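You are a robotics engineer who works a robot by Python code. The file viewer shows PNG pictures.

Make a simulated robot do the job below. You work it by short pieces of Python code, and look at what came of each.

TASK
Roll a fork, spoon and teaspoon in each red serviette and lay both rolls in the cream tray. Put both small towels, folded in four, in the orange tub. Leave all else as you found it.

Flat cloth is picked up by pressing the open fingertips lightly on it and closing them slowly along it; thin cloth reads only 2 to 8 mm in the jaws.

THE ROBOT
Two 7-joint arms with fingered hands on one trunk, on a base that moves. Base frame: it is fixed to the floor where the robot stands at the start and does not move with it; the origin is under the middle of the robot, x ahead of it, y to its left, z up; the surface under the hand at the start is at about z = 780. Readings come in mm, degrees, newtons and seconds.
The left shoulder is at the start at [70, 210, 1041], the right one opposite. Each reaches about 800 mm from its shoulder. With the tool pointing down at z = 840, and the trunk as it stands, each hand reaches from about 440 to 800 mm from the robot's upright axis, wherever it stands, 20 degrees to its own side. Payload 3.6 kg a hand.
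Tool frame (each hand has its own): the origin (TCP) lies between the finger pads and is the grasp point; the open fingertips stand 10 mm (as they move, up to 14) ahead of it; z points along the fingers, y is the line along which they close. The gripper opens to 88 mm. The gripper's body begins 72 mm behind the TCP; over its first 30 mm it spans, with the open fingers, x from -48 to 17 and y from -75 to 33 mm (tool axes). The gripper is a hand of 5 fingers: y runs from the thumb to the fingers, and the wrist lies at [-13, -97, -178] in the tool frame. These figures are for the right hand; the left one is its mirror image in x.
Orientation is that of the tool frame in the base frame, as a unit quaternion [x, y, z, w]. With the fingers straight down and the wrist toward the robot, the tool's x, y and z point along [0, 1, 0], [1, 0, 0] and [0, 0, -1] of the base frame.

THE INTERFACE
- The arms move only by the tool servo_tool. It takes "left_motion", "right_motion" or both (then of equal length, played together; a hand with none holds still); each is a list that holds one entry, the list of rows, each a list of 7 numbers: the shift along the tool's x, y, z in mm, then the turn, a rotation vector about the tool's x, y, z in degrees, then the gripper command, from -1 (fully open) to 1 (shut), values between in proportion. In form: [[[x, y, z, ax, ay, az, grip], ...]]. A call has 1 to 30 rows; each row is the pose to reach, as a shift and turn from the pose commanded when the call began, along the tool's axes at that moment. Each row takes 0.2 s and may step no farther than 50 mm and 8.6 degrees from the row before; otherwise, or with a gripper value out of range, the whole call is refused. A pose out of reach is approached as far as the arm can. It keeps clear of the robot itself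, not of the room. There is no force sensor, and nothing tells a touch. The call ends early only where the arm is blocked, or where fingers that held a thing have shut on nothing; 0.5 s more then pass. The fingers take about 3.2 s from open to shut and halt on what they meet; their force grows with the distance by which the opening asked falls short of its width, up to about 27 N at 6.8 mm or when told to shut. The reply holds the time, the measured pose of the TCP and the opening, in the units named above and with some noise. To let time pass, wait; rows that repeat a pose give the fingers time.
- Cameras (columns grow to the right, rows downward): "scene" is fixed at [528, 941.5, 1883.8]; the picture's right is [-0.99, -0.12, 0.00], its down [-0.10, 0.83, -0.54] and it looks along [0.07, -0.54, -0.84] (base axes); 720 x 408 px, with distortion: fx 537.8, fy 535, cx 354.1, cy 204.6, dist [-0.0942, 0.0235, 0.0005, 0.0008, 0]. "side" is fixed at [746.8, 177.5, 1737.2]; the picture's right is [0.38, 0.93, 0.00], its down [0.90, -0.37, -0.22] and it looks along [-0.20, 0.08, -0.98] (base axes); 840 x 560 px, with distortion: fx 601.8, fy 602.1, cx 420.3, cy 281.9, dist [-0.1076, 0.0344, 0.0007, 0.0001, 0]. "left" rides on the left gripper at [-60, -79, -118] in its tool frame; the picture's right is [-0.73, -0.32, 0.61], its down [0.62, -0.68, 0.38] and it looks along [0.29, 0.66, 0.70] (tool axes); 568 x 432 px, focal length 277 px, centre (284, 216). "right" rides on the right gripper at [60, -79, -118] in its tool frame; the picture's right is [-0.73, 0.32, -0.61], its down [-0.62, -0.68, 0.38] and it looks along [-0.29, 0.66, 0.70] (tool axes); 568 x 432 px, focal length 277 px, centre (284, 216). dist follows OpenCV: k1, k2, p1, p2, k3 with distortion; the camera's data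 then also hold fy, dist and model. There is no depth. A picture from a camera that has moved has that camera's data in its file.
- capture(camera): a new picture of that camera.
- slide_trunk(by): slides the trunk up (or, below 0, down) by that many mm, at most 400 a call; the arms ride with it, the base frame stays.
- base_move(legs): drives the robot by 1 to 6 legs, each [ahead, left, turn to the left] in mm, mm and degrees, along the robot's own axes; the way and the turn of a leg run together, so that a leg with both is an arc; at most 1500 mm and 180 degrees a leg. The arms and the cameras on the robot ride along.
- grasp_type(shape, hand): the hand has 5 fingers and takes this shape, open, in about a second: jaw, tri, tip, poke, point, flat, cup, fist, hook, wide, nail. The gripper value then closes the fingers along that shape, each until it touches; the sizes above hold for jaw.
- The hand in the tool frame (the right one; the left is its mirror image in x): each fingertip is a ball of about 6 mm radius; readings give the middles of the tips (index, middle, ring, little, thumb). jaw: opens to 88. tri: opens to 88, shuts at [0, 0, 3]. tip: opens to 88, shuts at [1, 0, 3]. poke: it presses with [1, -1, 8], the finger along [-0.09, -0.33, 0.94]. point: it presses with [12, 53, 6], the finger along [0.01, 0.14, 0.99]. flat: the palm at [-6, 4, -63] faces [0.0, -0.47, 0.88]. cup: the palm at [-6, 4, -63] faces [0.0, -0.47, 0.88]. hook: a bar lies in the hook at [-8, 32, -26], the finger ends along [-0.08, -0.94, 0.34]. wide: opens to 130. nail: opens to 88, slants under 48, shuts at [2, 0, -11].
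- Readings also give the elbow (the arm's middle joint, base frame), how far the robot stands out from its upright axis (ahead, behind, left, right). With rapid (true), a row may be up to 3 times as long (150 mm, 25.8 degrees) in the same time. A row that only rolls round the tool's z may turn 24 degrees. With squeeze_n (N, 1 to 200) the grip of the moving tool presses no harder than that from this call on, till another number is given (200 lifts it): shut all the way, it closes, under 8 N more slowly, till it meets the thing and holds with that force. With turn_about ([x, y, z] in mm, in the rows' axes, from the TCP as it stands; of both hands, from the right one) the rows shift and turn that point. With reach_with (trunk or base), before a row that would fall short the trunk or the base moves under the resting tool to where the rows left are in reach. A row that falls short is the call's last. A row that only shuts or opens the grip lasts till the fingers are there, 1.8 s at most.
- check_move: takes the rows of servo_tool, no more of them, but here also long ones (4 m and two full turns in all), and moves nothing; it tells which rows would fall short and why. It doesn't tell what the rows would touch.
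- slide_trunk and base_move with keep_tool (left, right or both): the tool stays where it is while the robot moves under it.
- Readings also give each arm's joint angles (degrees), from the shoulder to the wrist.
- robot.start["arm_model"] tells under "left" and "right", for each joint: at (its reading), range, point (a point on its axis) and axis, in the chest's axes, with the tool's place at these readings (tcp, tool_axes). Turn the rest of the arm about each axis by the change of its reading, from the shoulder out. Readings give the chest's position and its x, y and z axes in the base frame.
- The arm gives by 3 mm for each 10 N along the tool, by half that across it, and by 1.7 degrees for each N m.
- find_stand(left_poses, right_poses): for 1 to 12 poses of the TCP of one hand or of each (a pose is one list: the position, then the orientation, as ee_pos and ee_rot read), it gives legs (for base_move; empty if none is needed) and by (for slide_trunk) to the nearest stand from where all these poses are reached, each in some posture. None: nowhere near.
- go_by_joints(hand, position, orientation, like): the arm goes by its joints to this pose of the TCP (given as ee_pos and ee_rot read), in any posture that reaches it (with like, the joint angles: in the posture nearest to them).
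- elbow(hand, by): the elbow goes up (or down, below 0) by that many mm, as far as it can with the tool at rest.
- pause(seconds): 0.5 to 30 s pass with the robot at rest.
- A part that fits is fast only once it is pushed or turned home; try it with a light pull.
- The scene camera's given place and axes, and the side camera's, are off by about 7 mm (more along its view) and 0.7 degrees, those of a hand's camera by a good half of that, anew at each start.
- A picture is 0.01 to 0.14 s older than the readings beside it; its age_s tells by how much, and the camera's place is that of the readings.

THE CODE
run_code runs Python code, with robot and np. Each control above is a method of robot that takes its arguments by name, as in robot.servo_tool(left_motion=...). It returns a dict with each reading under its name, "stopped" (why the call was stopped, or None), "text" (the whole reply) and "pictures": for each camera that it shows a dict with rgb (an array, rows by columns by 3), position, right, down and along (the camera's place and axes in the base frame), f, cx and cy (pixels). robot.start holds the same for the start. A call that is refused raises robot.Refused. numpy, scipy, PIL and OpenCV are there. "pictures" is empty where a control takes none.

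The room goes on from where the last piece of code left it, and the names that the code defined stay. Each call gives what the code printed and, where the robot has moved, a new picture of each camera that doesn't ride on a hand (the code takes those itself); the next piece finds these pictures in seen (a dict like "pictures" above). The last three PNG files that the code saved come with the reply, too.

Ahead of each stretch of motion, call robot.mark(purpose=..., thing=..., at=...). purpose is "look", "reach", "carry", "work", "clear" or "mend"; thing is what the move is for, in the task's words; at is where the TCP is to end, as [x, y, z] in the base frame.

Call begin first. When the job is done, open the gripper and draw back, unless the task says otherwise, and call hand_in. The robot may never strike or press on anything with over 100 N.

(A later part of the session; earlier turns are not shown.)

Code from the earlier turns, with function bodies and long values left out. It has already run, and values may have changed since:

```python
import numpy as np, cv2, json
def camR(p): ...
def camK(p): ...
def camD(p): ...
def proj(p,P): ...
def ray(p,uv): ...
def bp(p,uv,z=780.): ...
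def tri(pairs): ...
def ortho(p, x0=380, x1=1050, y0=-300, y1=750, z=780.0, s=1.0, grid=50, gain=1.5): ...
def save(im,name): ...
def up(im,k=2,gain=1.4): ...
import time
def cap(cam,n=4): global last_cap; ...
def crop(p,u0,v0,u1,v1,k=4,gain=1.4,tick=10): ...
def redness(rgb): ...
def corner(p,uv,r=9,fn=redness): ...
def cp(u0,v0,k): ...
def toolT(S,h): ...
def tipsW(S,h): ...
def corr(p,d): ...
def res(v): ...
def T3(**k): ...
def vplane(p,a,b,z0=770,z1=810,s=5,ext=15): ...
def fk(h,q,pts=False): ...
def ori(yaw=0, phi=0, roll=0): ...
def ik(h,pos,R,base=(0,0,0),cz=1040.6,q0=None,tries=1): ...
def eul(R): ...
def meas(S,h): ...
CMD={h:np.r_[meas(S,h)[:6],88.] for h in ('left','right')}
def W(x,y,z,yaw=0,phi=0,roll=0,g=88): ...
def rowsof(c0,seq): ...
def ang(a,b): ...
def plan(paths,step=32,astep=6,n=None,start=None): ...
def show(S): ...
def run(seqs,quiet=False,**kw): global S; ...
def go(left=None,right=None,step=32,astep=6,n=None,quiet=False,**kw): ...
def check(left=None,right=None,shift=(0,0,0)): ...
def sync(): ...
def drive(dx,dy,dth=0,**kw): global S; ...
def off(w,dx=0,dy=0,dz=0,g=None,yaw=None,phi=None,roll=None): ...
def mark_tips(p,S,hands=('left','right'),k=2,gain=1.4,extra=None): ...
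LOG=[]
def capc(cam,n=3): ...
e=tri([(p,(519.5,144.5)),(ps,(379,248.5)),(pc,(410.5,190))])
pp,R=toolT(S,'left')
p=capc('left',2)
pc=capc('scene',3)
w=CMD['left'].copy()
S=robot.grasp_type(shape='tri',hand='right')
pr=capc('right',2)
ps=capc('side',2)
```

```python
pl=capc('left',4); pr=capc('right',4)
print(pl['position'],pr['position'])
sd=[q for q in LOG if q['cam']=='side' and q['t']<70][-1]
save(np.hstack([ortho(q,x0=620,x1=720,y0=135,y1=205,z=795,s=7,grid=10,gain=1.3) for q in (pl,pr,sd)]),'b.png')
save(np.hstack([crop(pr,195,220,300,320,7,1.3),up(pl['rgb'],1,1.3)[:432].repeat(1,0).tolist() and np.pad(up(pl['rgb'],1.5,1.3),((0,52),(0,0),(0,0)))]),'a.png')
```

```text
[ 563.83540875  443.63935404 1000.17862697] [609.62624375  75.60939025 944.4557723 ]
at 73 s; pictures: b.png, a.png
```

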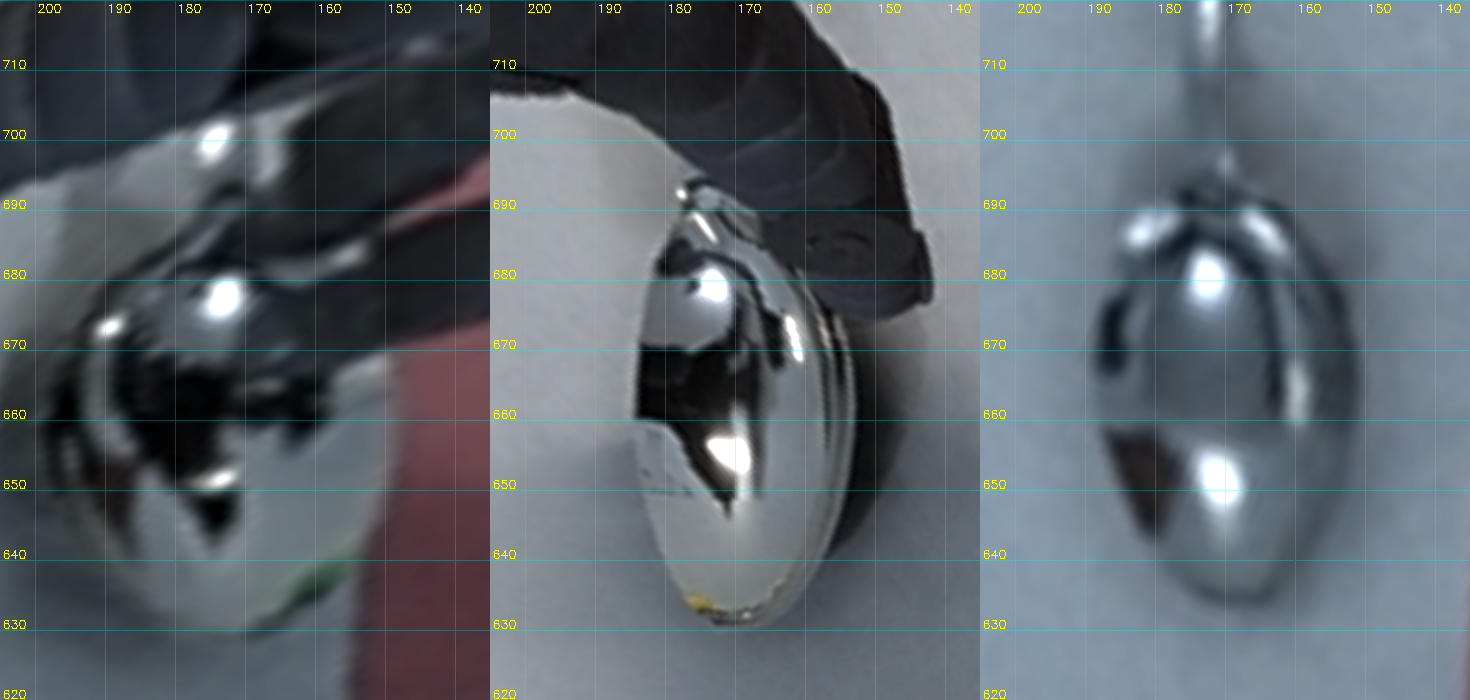

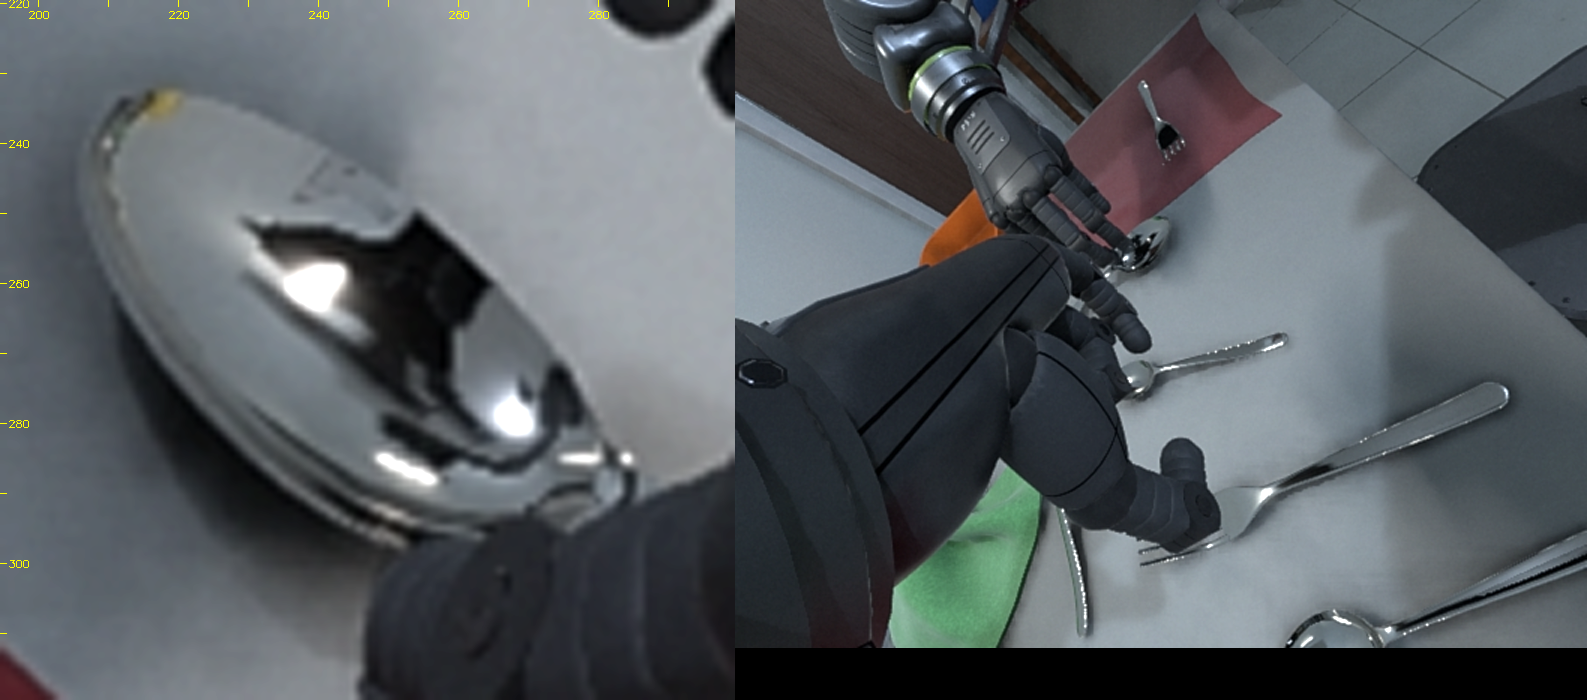

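```python
w=W(668.5,171,795.3,92,8,0,g=49)
go(right=[off(w,dz=9),w],step=[11,4])
print(np.round(tipsW(S,'right'),1).tolist())
dz=meas(S,'right')[2]-w[2]
go(right=[off(w,g=0)],n=[1],squeeze_n=9)
print(S['right_fingertips'],np.round(tipsW(S,'right'),1).tolist())
pr=capc('right',2); save(mark_tips(pr,S,('right',),k=4,gain=1.5)[600:1600,700:1800],'a.png')
```

```text
left: [629.8, 370.2, 880.4, -85.1, -0.1, -0.1, 41.5] err [-0.2, 0.2, 0.4, -0.1, -0.1, -0.1] j [100, 67, -100, 85, 129, -76, -72]
 right: [667.5, 170.7, 797.4, 92.2, 7.7, 0.1, 49.3] err [-1.0, -0.3, 2.1, 0.2, -0.3, 0.1] j [90, -1, -101, 58, 115, -57, -41]
 t 74.2 base [129.2, 47.0, 0.0] chest z 1042.6 stopped: None
[[659.7, 200.1, 789.4], [674.0, 200.9, 790.9], [688.1, 171.6, 844.8], [698.9, 172.2, 849.7], [668.2, 139.6, 798.9]]
 left: [629.9, 370.5, 880.1, -85.1, -0.1, -0.1, 41.5] err [-0.1, 0.5, 0.1, -0.1, -0.1, -0.1] j [100, 67, -100, 85, 129, -76, -72]
 right: [667.6, 171.0, 797.3, 92.2, 7.7, 0.1, 24.8] err [-0.9, 0.0, 2.0, 0.2, -0.3, 0.1] j [90, -1, -101, 58, 115, -57, -41]
 t 75.8 base [129.2, 47.0, 0.0] chest z 1042.5 stopped: None
[[5.8, 14.8, 1.6], [-7.1, 12.9, 1.7], [-20.1, -6.7, -50.9], [-30.0, -6.8, -55.9], [1.3, -12.2, -0.2]] [[661.2, 185.2, 793.8], [674.2, 183.8, 793.9], [687.8, 171.9, 848.6], [697.7, 172.9, 853.5], [666.8, 158.9, 799.1]]
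at 76 s; pictures: scene, side, a.png
```

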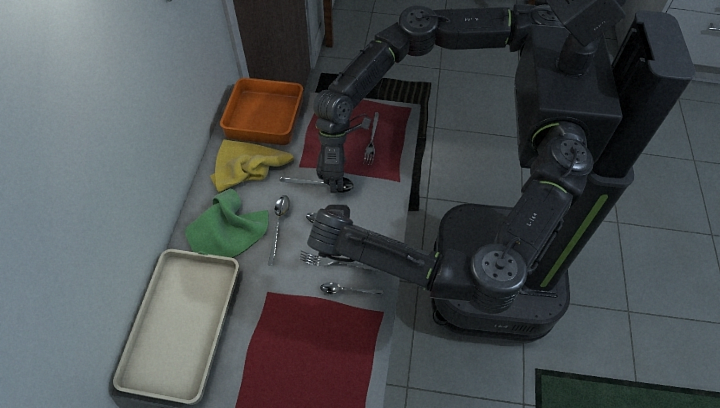

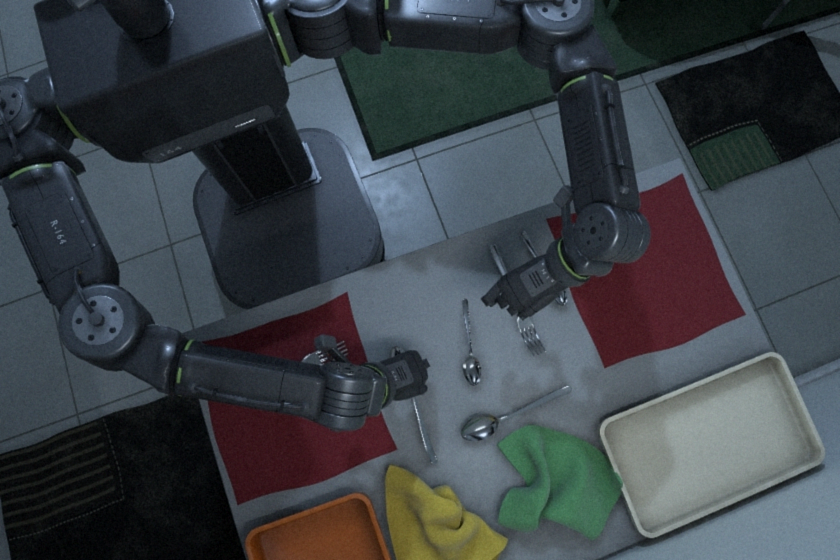

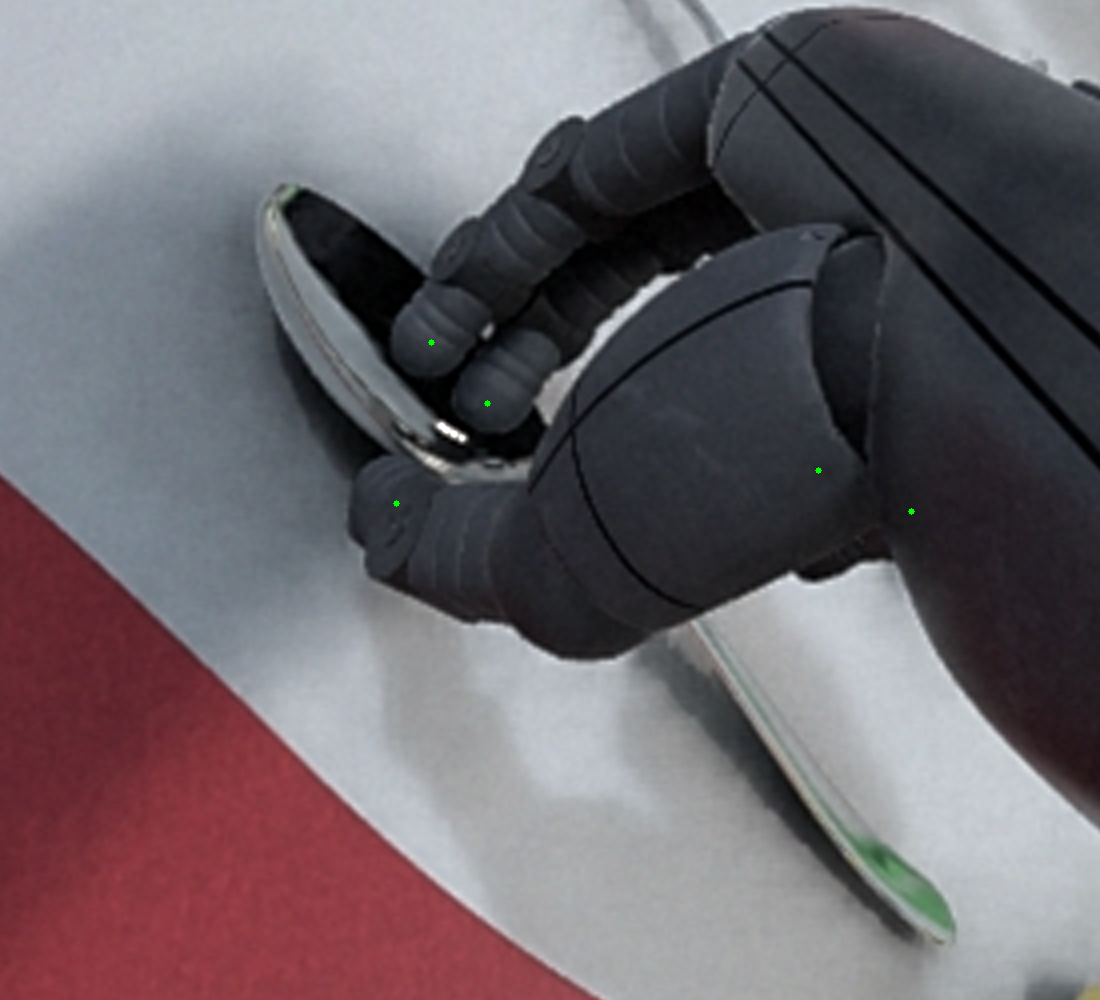

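```python
robot.mark(purpose='mend',thing='spoon',at=[668,171,793])
go(right=[off(CMD['right'],g=52)],n=[1])
pl=capc('left',4); pr=capc('right',4); ps=capc('side',3)
save(np.hstack([ortho(q,x0=620,x1=720,y0=135,y1=205,z=793,s=7,grid=10,gain=1.3) for q in (pl,pr)]),'b.png')
save(mark_tips(pr,S,('right',),k=4,gain=1.5)[600:1600,700:1800],'a.png')
print(pl['position'],pr['position'])
```

```text
left: [629.7, 370.4, 880.3, -85.1, -0.1, -0.1, 41.5] err [-0.3, 0.4, 0.3, -0.1, -0.1, -0.1] j [100, 67, -100, 85, 129, -76, -72]
 right: [667.4, 170.8, 798.2, 92.2, 7.6, 0.1, 53.6] err [-1.1, -0.2, 2.9, 0.2, -0.4, 0.1] j [90, -1, -101, 58, 115, -57, -41]
 t 77.2 base [129.2, 47.0, 0.0] chest z 1042.5 stopped: None
[ 563.73520414  443.53919243 1000.17900574] [609.31733908  99.18477311 928.5435203 ]
at 77 s; pictures: scene, side, b.png, a.png
```

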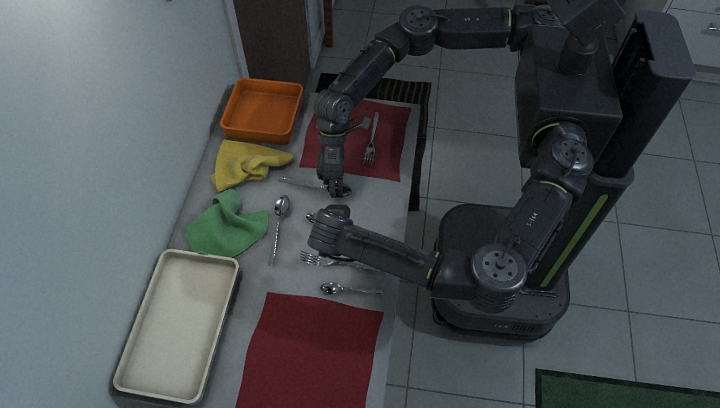

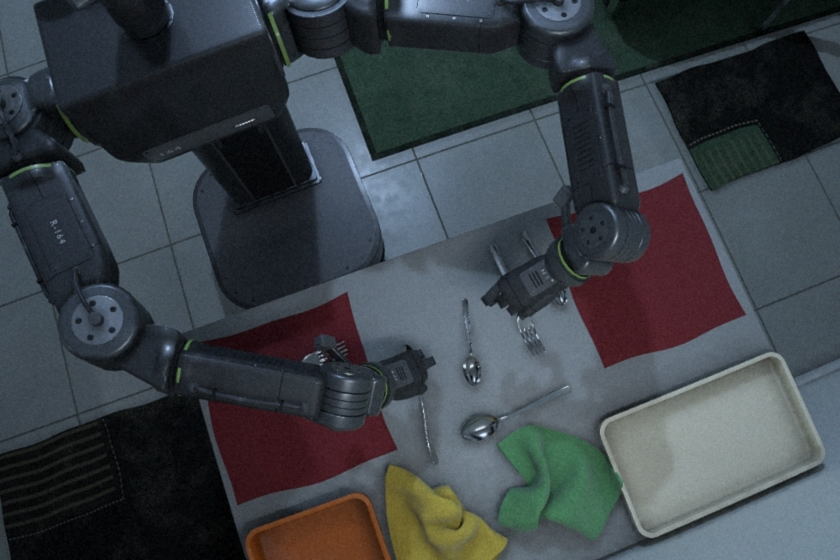

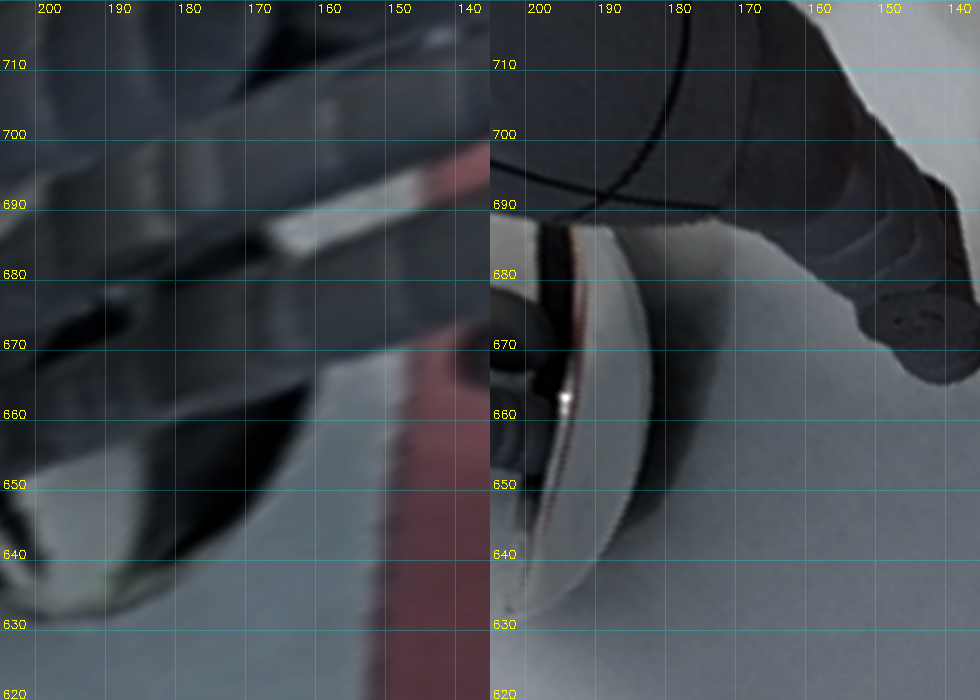

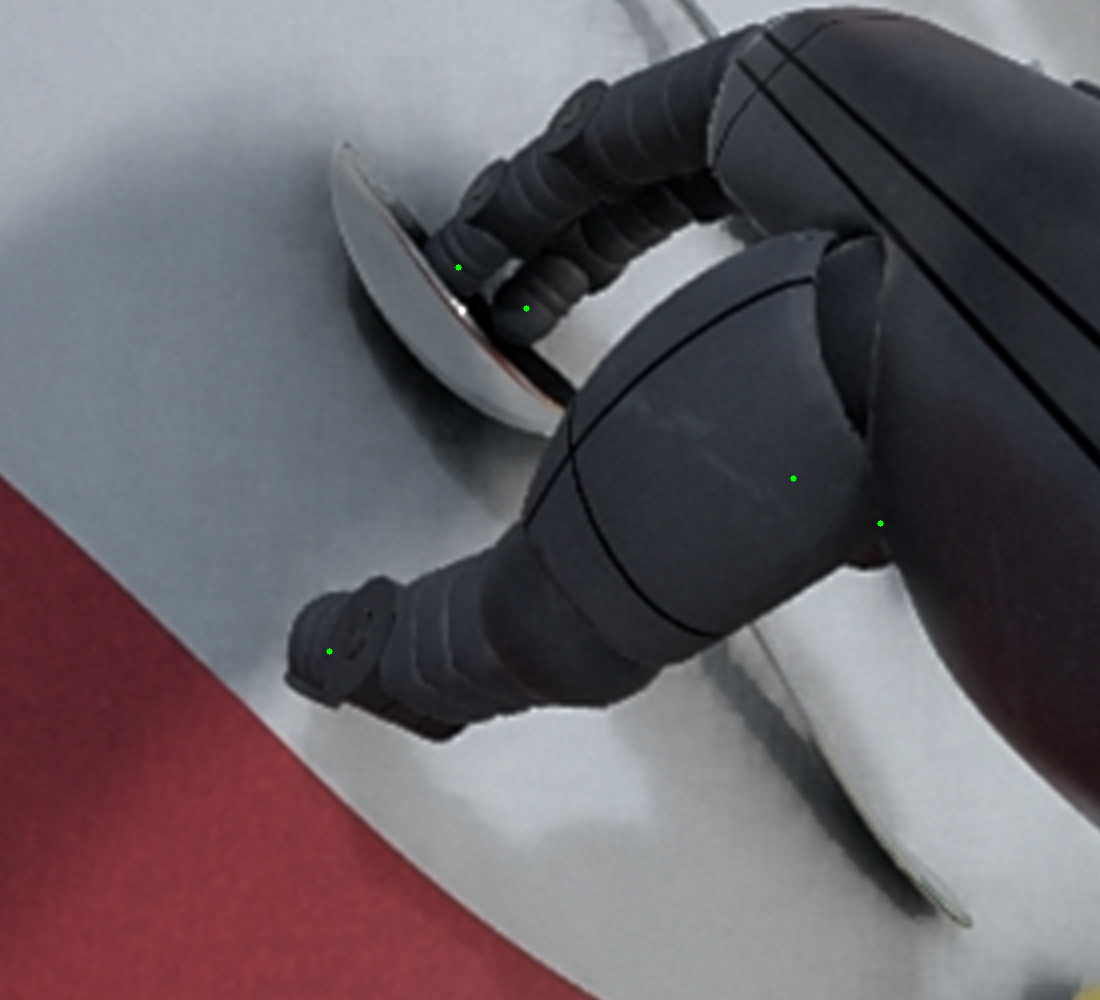

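```python
w=CMD['right'].copy()
go(right=[off(w,dz=8,dy=0,phi=6),off(w,dz=26,dy=6,phi=0,g=56)],step=[4,9])
time.sleep(1.5)
pl=capc('left',4); pr=capc('right',4); ps=capc('side',3)
save(np.hstack([ortho(q,x0=610,x1=850,y0=130,y1=230,z=794,s=5,grid=10,gain=1.3) for q in (pl,pr,ps)]),'b.png')
print(pl['position'],pr['position'])
```

```text
left: [629.8, 370.3, 880.3, -85.1, -0.1, -0.1, 41.5] err [-0.2, 0.3, 0.3, -0.1, -0.1, -0.1] j [100, 67, -100, 85, 129, -76, -72]
 right: [667.6, 176.5, 823.3, 92.2, -0.2, -0.3, 57.3] err [-0.9, -0.5, 2.0, 0.2, -0.2, -0.3] j [89, 3, -96, 63, 116, -53, -42]
 t 78.9 base [129.2, 47.0, 0.0] chest z 1042.5 stopped: None
[ 563.83536575  443.43913312 1000.27878481] [609.31682497  87.86895782 942.77353244]
at 79 s; pictures: scene, side, b.png
```

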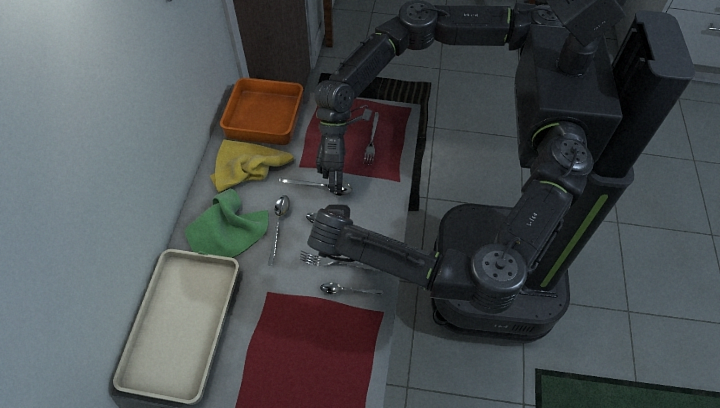

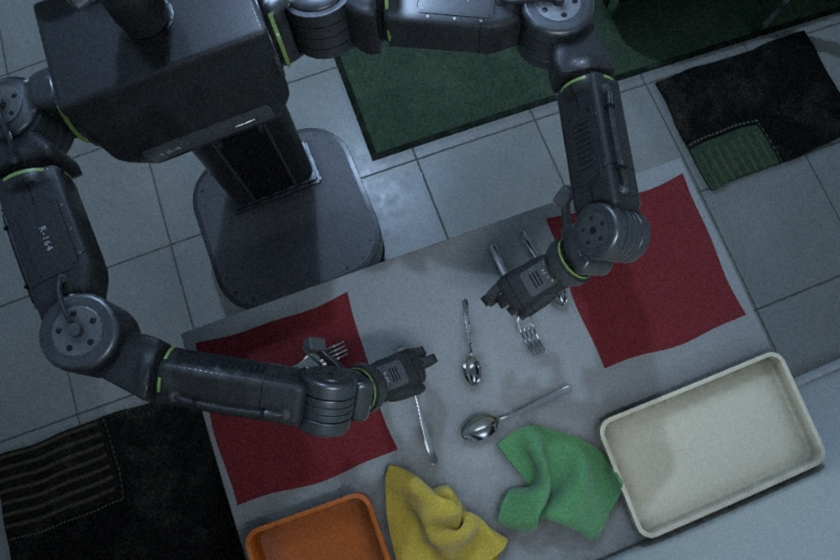

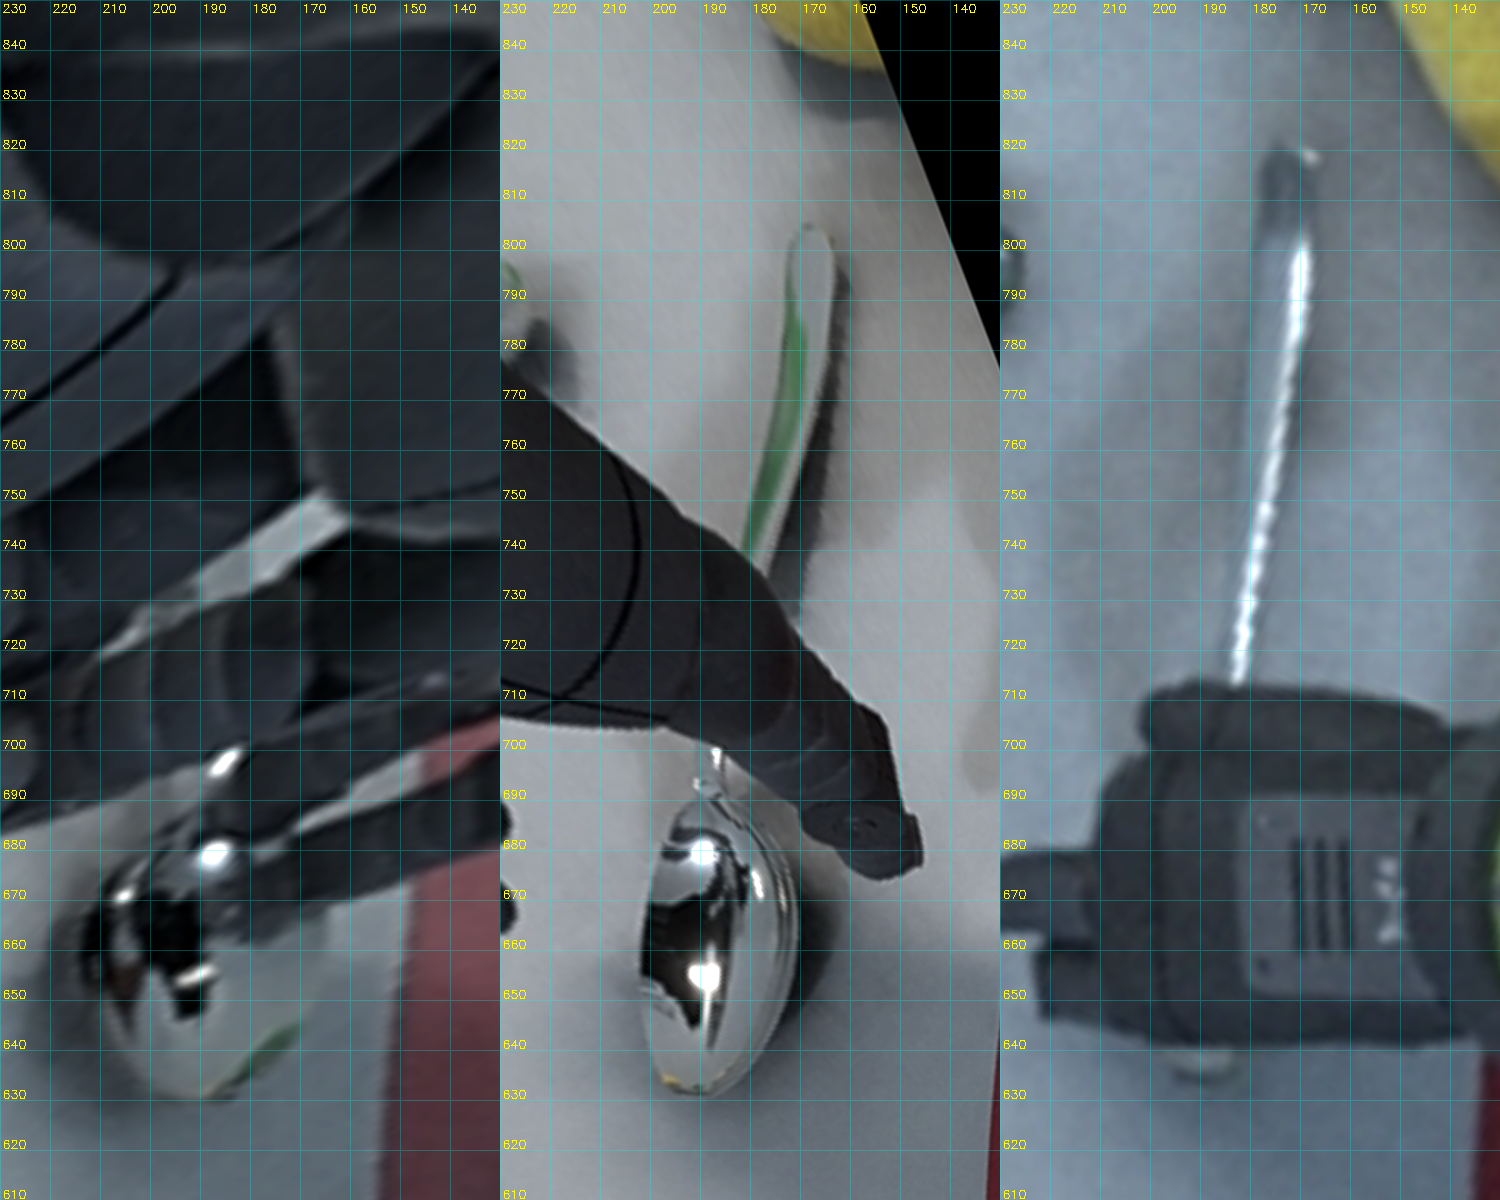

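```python
sync()
w=W(667,187.5,794.0,84.5,9.5,0,g=46)
go(right=[off(w,dz=12,g=47),w],step=[11,4])
print(np.round(tipsW(S,'right'),1).tolist())
pr0=capc('right',2); Sa=S
save(mark_tips(pr0,S,('right',),k=4,gain=1.5)[600:1600,700:1800],'a.png')
```

```text
left: [629.8, 370.3, 880.6, -85.1, -0.1, -0.1, 41.5] err [0.0, 0.0, 0.3, 0.0, 0.0, 0.0] j [100, 67, -100, 85, 129, -76, -72]
 right: [666.2, 187.6, 794.9, 84.3, 9.4, 0.5, 46.1] err [-0.8, 0.1, 0.9, -0.2, -0.1, 0.5] j [86, -4, -94, 57, 102, -60, -28]
 t 80.4 base [129.2, 47.0, 0.0] chest z 1041.0 stopped: None
[[662.4, 216.0, 786.3], [677.1, 214.1, 786.7], [687.4, 186.6, 841.4], [697.6, 186.4, 847.6], [663.0, 157.7, 796.5]]
at 80 s; pictures: scene, side, a.png
```

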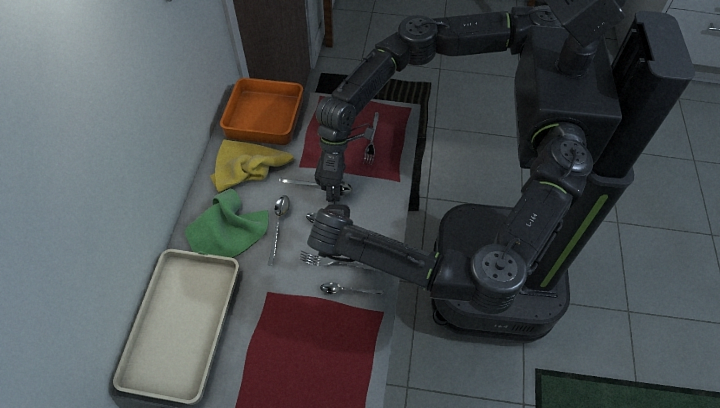

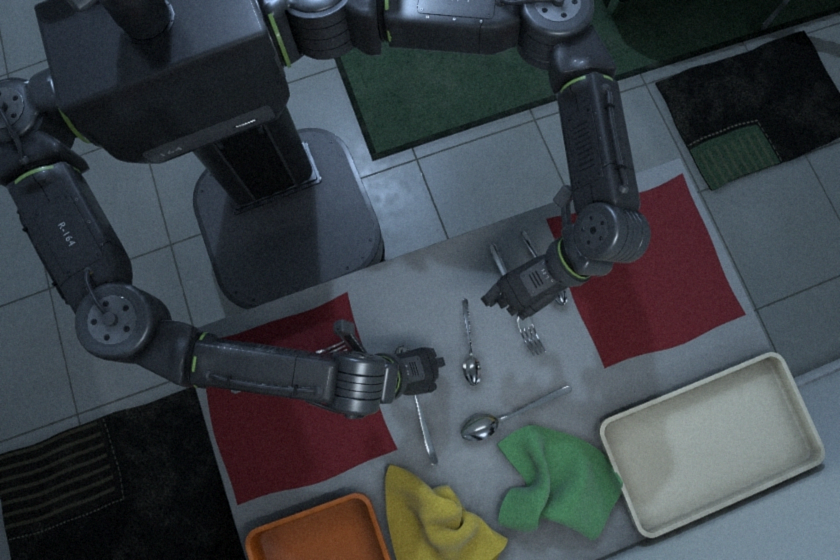

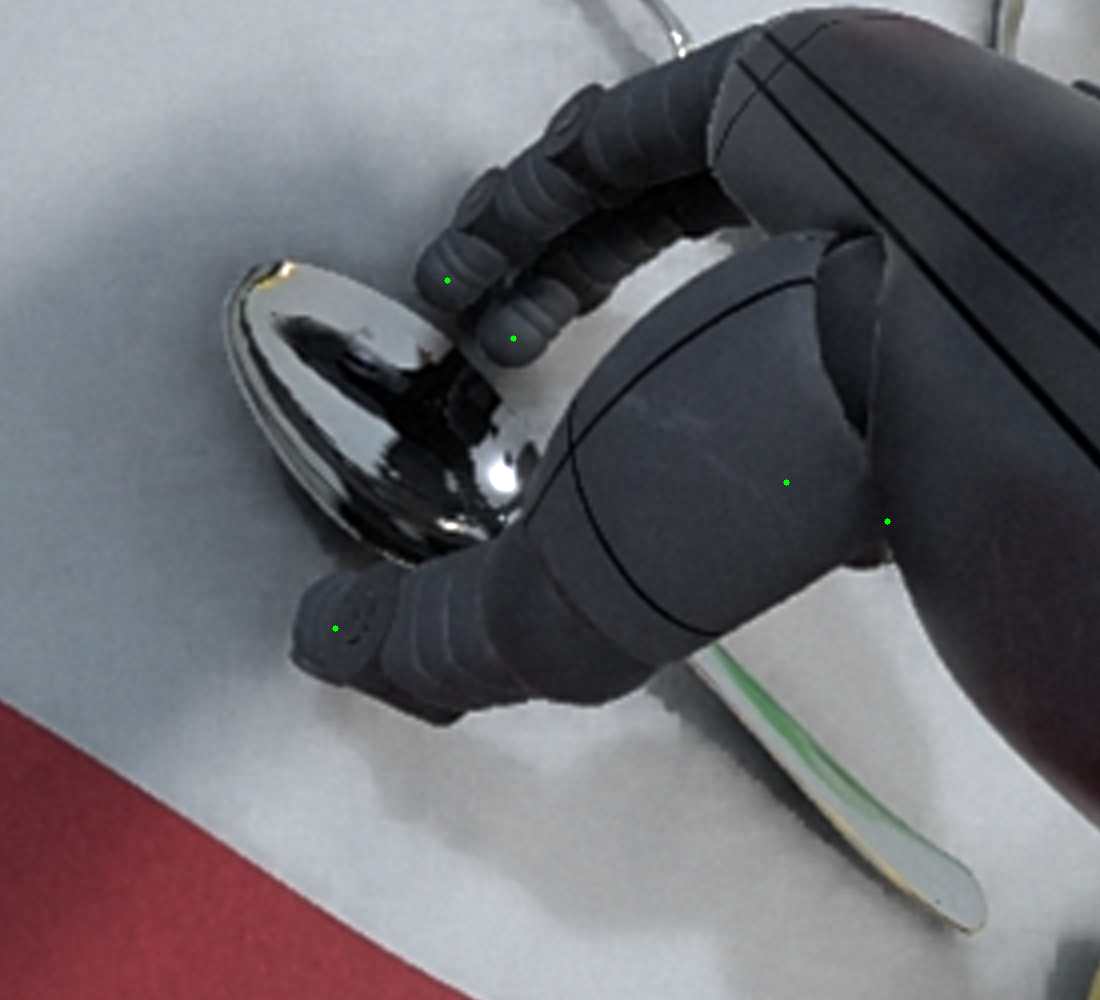

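```python
go(right=[off(CMD['right'],g=0)],n=[1],squeeze_n=7)
print(S['right_fingertips'],np.round(tipsW(S,'right'),1).tolist())
pr=capc('right',2); save(mark_tips(pr,S,('right',),k=4,gain=1.5)[600:1600,700:1800],'a.png')
```

```text
left: [629.9, 370.4, 880.3, -85.1, -0.1, -0.1, 41.5] err [0.1, 0.1, 0.0, 0.0, 0.0, 0.0] j [100, 67, -100, 85, 129, -76, -72]
 right: [666.5, 187.6, 794.1, 84.3, 9.4, 0.5, 27.5] err [-0.5, 0.1, 0.1, -0.2, -0.1, 0.5] j [86, -4, -94, 57, 102, -60, -28]
 t 81.8 base [129.2, 47.0, 0.0] chest z 1040.9 stopped: None
[[6.9, 16.8, 1.8], [-7.1, 16.7, 2.8], [-21.0, -6.4, -50.0], [-30.0, -7.0, -54.9], [0.5, -13.6, 1.2]] [[661.2, 204.5, 789.6], [675.1, 202.8, 788.5], [688.0, 187.4, 844.3], [697.0, 186.7, 849.2], [664.7, 174.1, 795.2]]
at 82 s; pictures: scene, side, a.png
```

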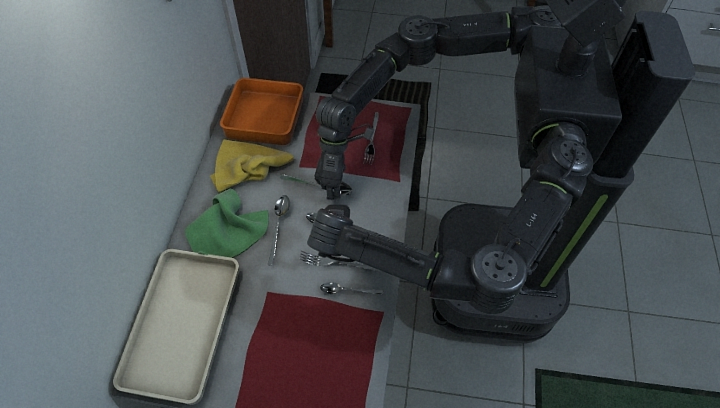

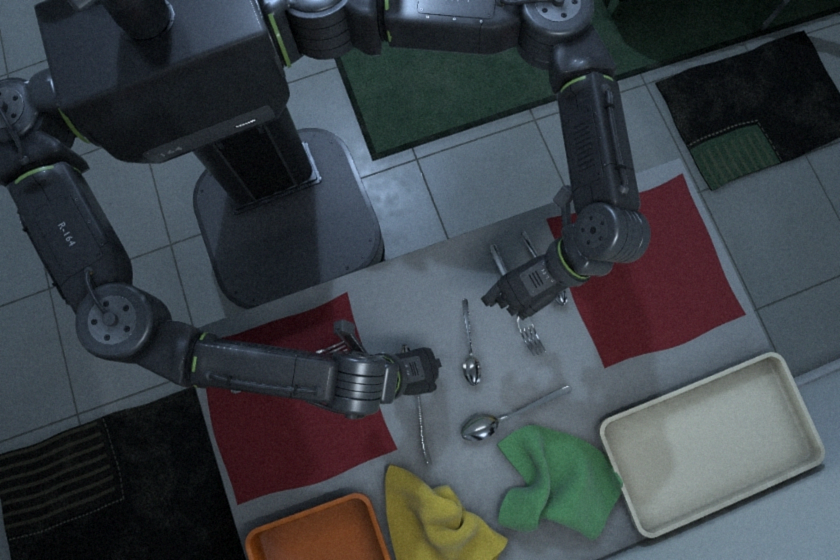

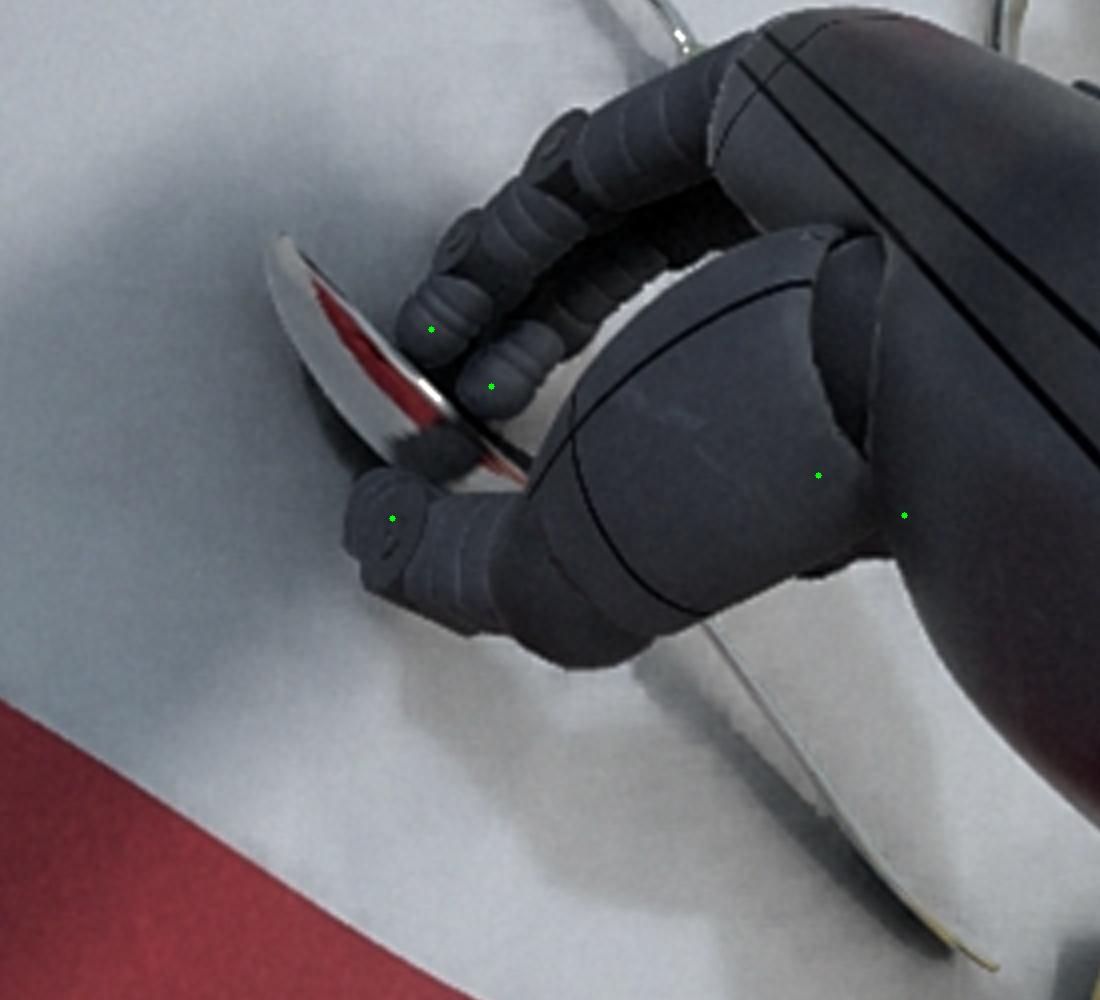

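```python
robot.mark(purpose='carry',thing='spoon',at=[606,68,803])
w=CMD['right'].copy()
try: go(right=[off(w,dz=6),off(w,dz=28)],step=[3,7])
except Exception as e: print(e)
print(S['right_fingertips'])
pr=capc('right',2); pl=capc('left',2); ps=capc('side',2); pc=capc('scene',2)
save(mark_tips(pr,S,('right',),k=4,gain=1.5)[600:1728,700:1900],'a.png')
save(np.hstack([crop(pl,220,100,340,220,6,1.4),crop(pc,260,130,380,250,6,1.5)]),'b.png')
```

```text
time_s: 83.0
left_ee_pos: [629.8, 370.4, 880.3]
left_ee_rot: [0.999, 0.043, -0.001, 0.001]
left_grip_width: 41.5
left_shape: nail
left_fingertips: [[-0.9, 25.5, -11.3], [8.7, -3.2, -39.9], [20.7, -6.4, -46.0], [30.1, -7.0, -52.6], [-1.6, -27.5, -11.8]]
left_joint angles: [99.8, 67.4, -99.8, 85.0, 128.7, -76.3, -72.2]
left_elbow: [344.0, 526.0, 1061.0]
right_ee_pos: [666.3, 187.3, 809.8]
right_ee_rot: [0.049, 0.995, -0.082, -0.008]
right_grip_width: 5.8
right_shape: tri
right_fingertips: [[6.6, 9.6, 4.6], [-7.8, 8.7, 4.5], [-21.1, -5.6, -46.5], [-31.2, -7.3, -52.3], [1.2, -10.6, 3.6]]
right_joint angles: [87.3, -3.3, -93.4, 57.6, 102.0, -60.9, -27.2]
right_elbow: [503.0, -121.0, 1025.0]
right joints allow a turn about the tool's z of: [100.0, -20.0]
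trunk travel left (down, up): [-577.0, 363.0]
robot x, y, heading: [129.2, 47.0, 0.0]
stands out: [600.0, 270.0, 550.0, 270.0]
chest position: [133.0, 46.0, 1040.9]
chest axes: [[1.0, -0.0033, -0.0032], [0.0033, 1.0, -0.0018], [0.0032, 0.0018, 1.0]]
stopped in row 5 (right hand): the held thing left the tool; the commanded pose is now the measured one
stopped
[[6.6, 9.6, 4.6], [-7.8, 8.7, 4.5], [-21.1, -5.6, -46.5], [-31.2, -7.3, -52.3], [1.2, -10.6, 3.6]]
at 83 s; pictures: scene, side, a.png, b.png
```

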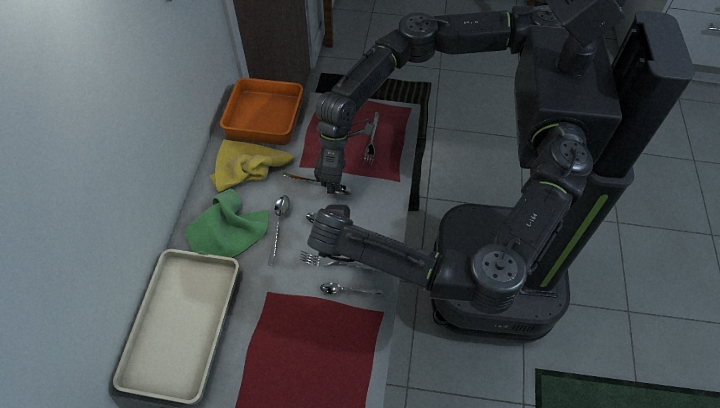

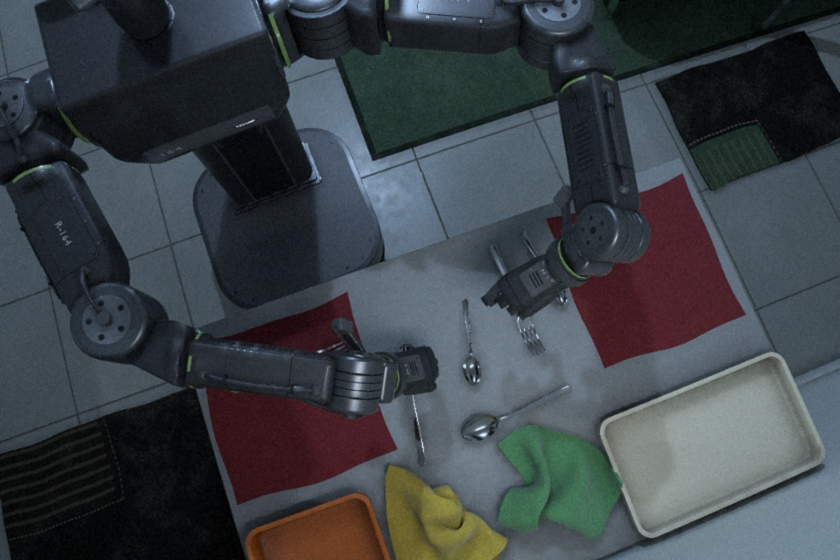

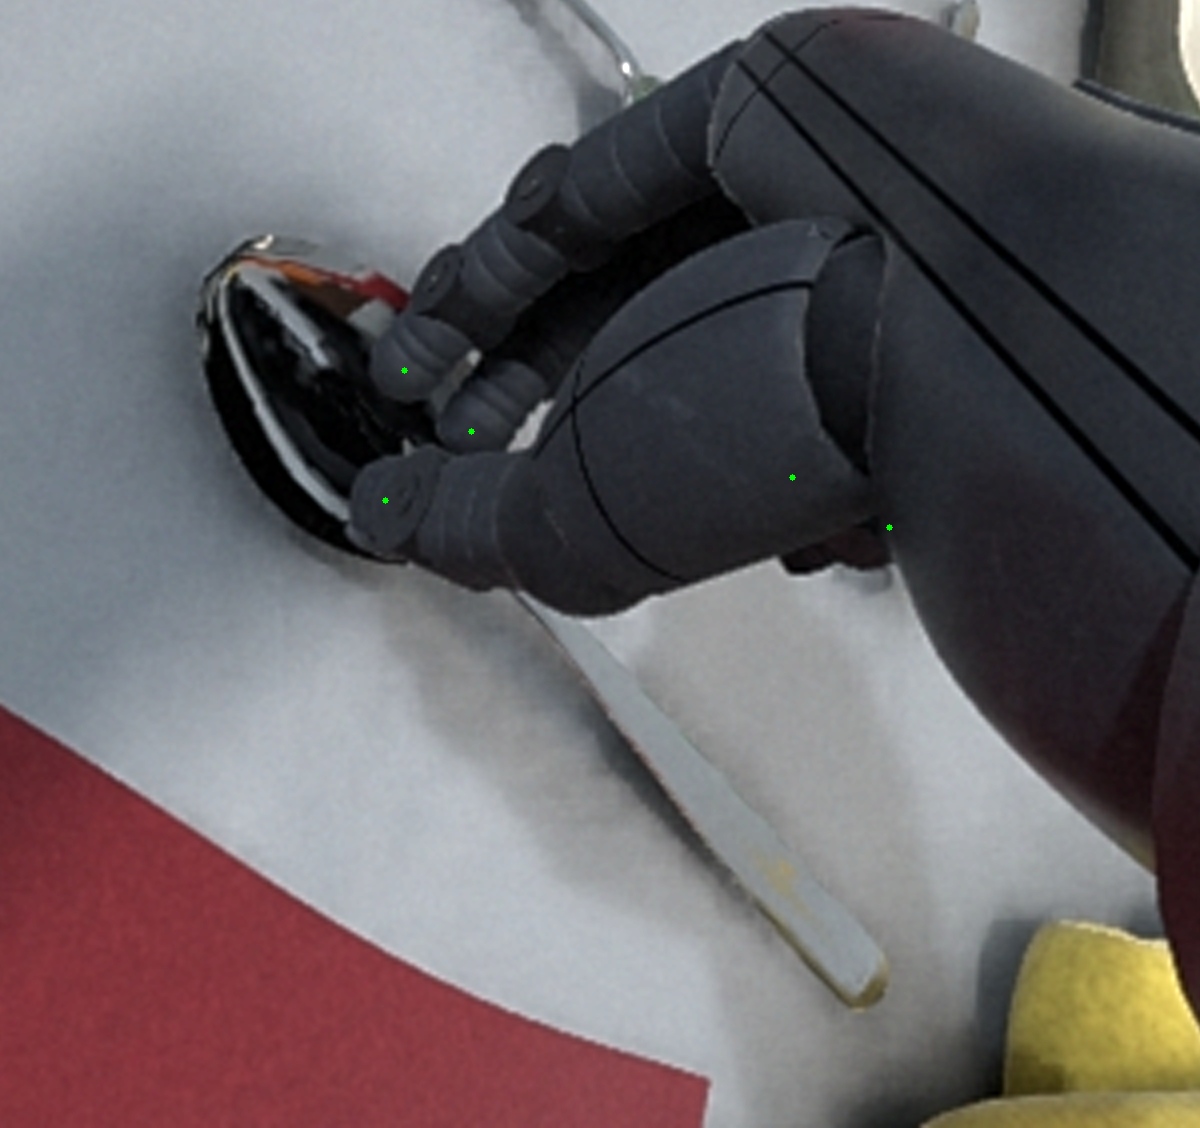

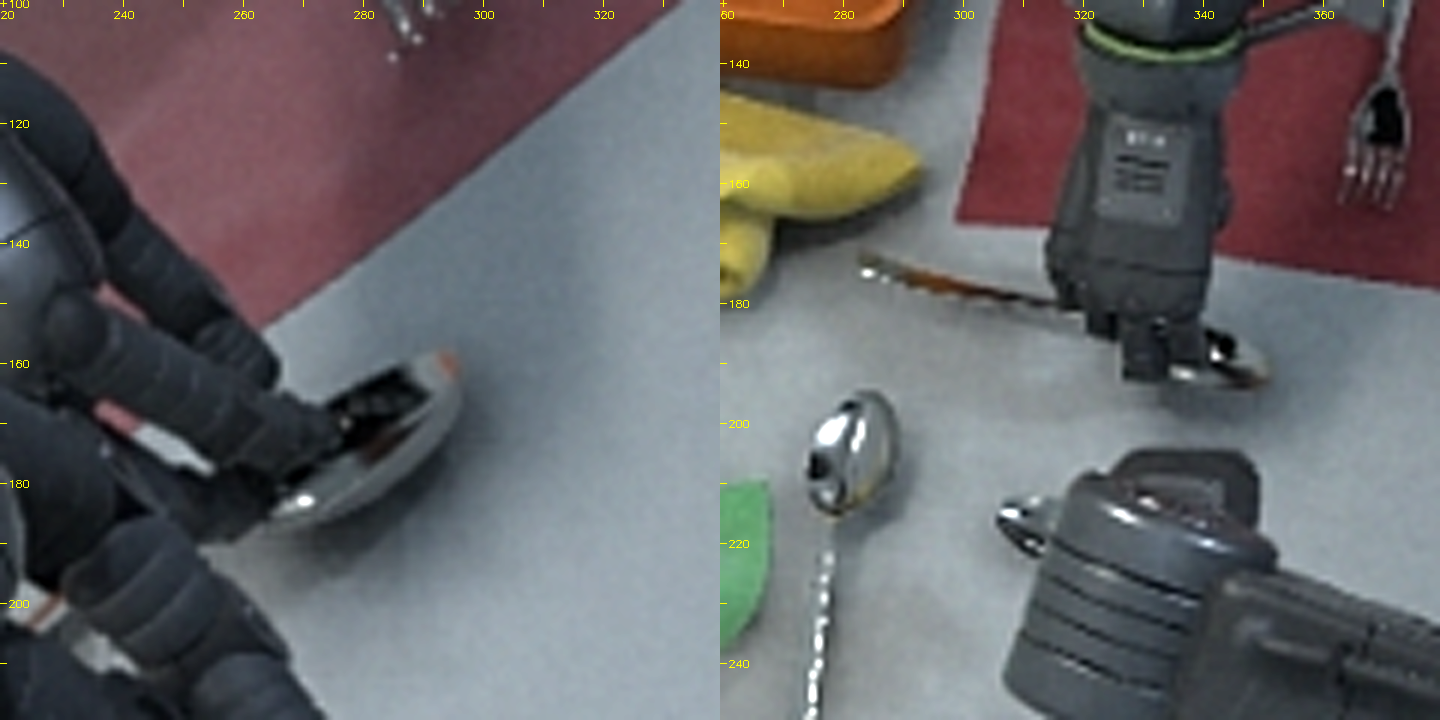

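```python
robot.mark(purpose='mend',thing='spoon',at=[708,180,790])
w=CMD['right'].copy()
go(right=[off(w,dz=10,g=6),off(w,dz=18,dx=36,dy=-6,phi=0,roll=0,g=6)],step=[10,14],quiet=True)
S=robot.grasp_type(shape='jaw',hand='right'); sync(); CMD['right'][6]=88; show(S)
pl=capc('left',3); pr=capc('right',3); ps=capc('side',3)
save(np.hstack([ortho(q,x0=610,x1=850,y0=130,y1=230,z=794,s=5,grid=10,gain=1.3) for q in (pl,pr,ps)]),'b.png')
print(pl['position'],pr['position'])
```

```text
left: [629.9, 370.4, 880.2, -85.1, -0.1, -0.1, 41.5] err [0.0, 0.0, 0.0, 0.0, 0.0, 0.0] j [100, 67, -100, 85, 129, -76, -72]
 right: [702.2, 180.9, 827.4, 84.4, 0.3, -0.0, 80.1] err [0.0, 0.0, 0.0, 0.0, 0.0, 0.0] j [85, -1, -87, 52, 105, -59, -38]
 t 85.2 base [129.2, 47.0, 0.0] chest z 1040.9 stopped: None
[ 563.90203493  443.53913689 1000.17878481] [632.94361377 102.02516654 947.93394393]
at 86 s; pictures: scene, side, b.png
```

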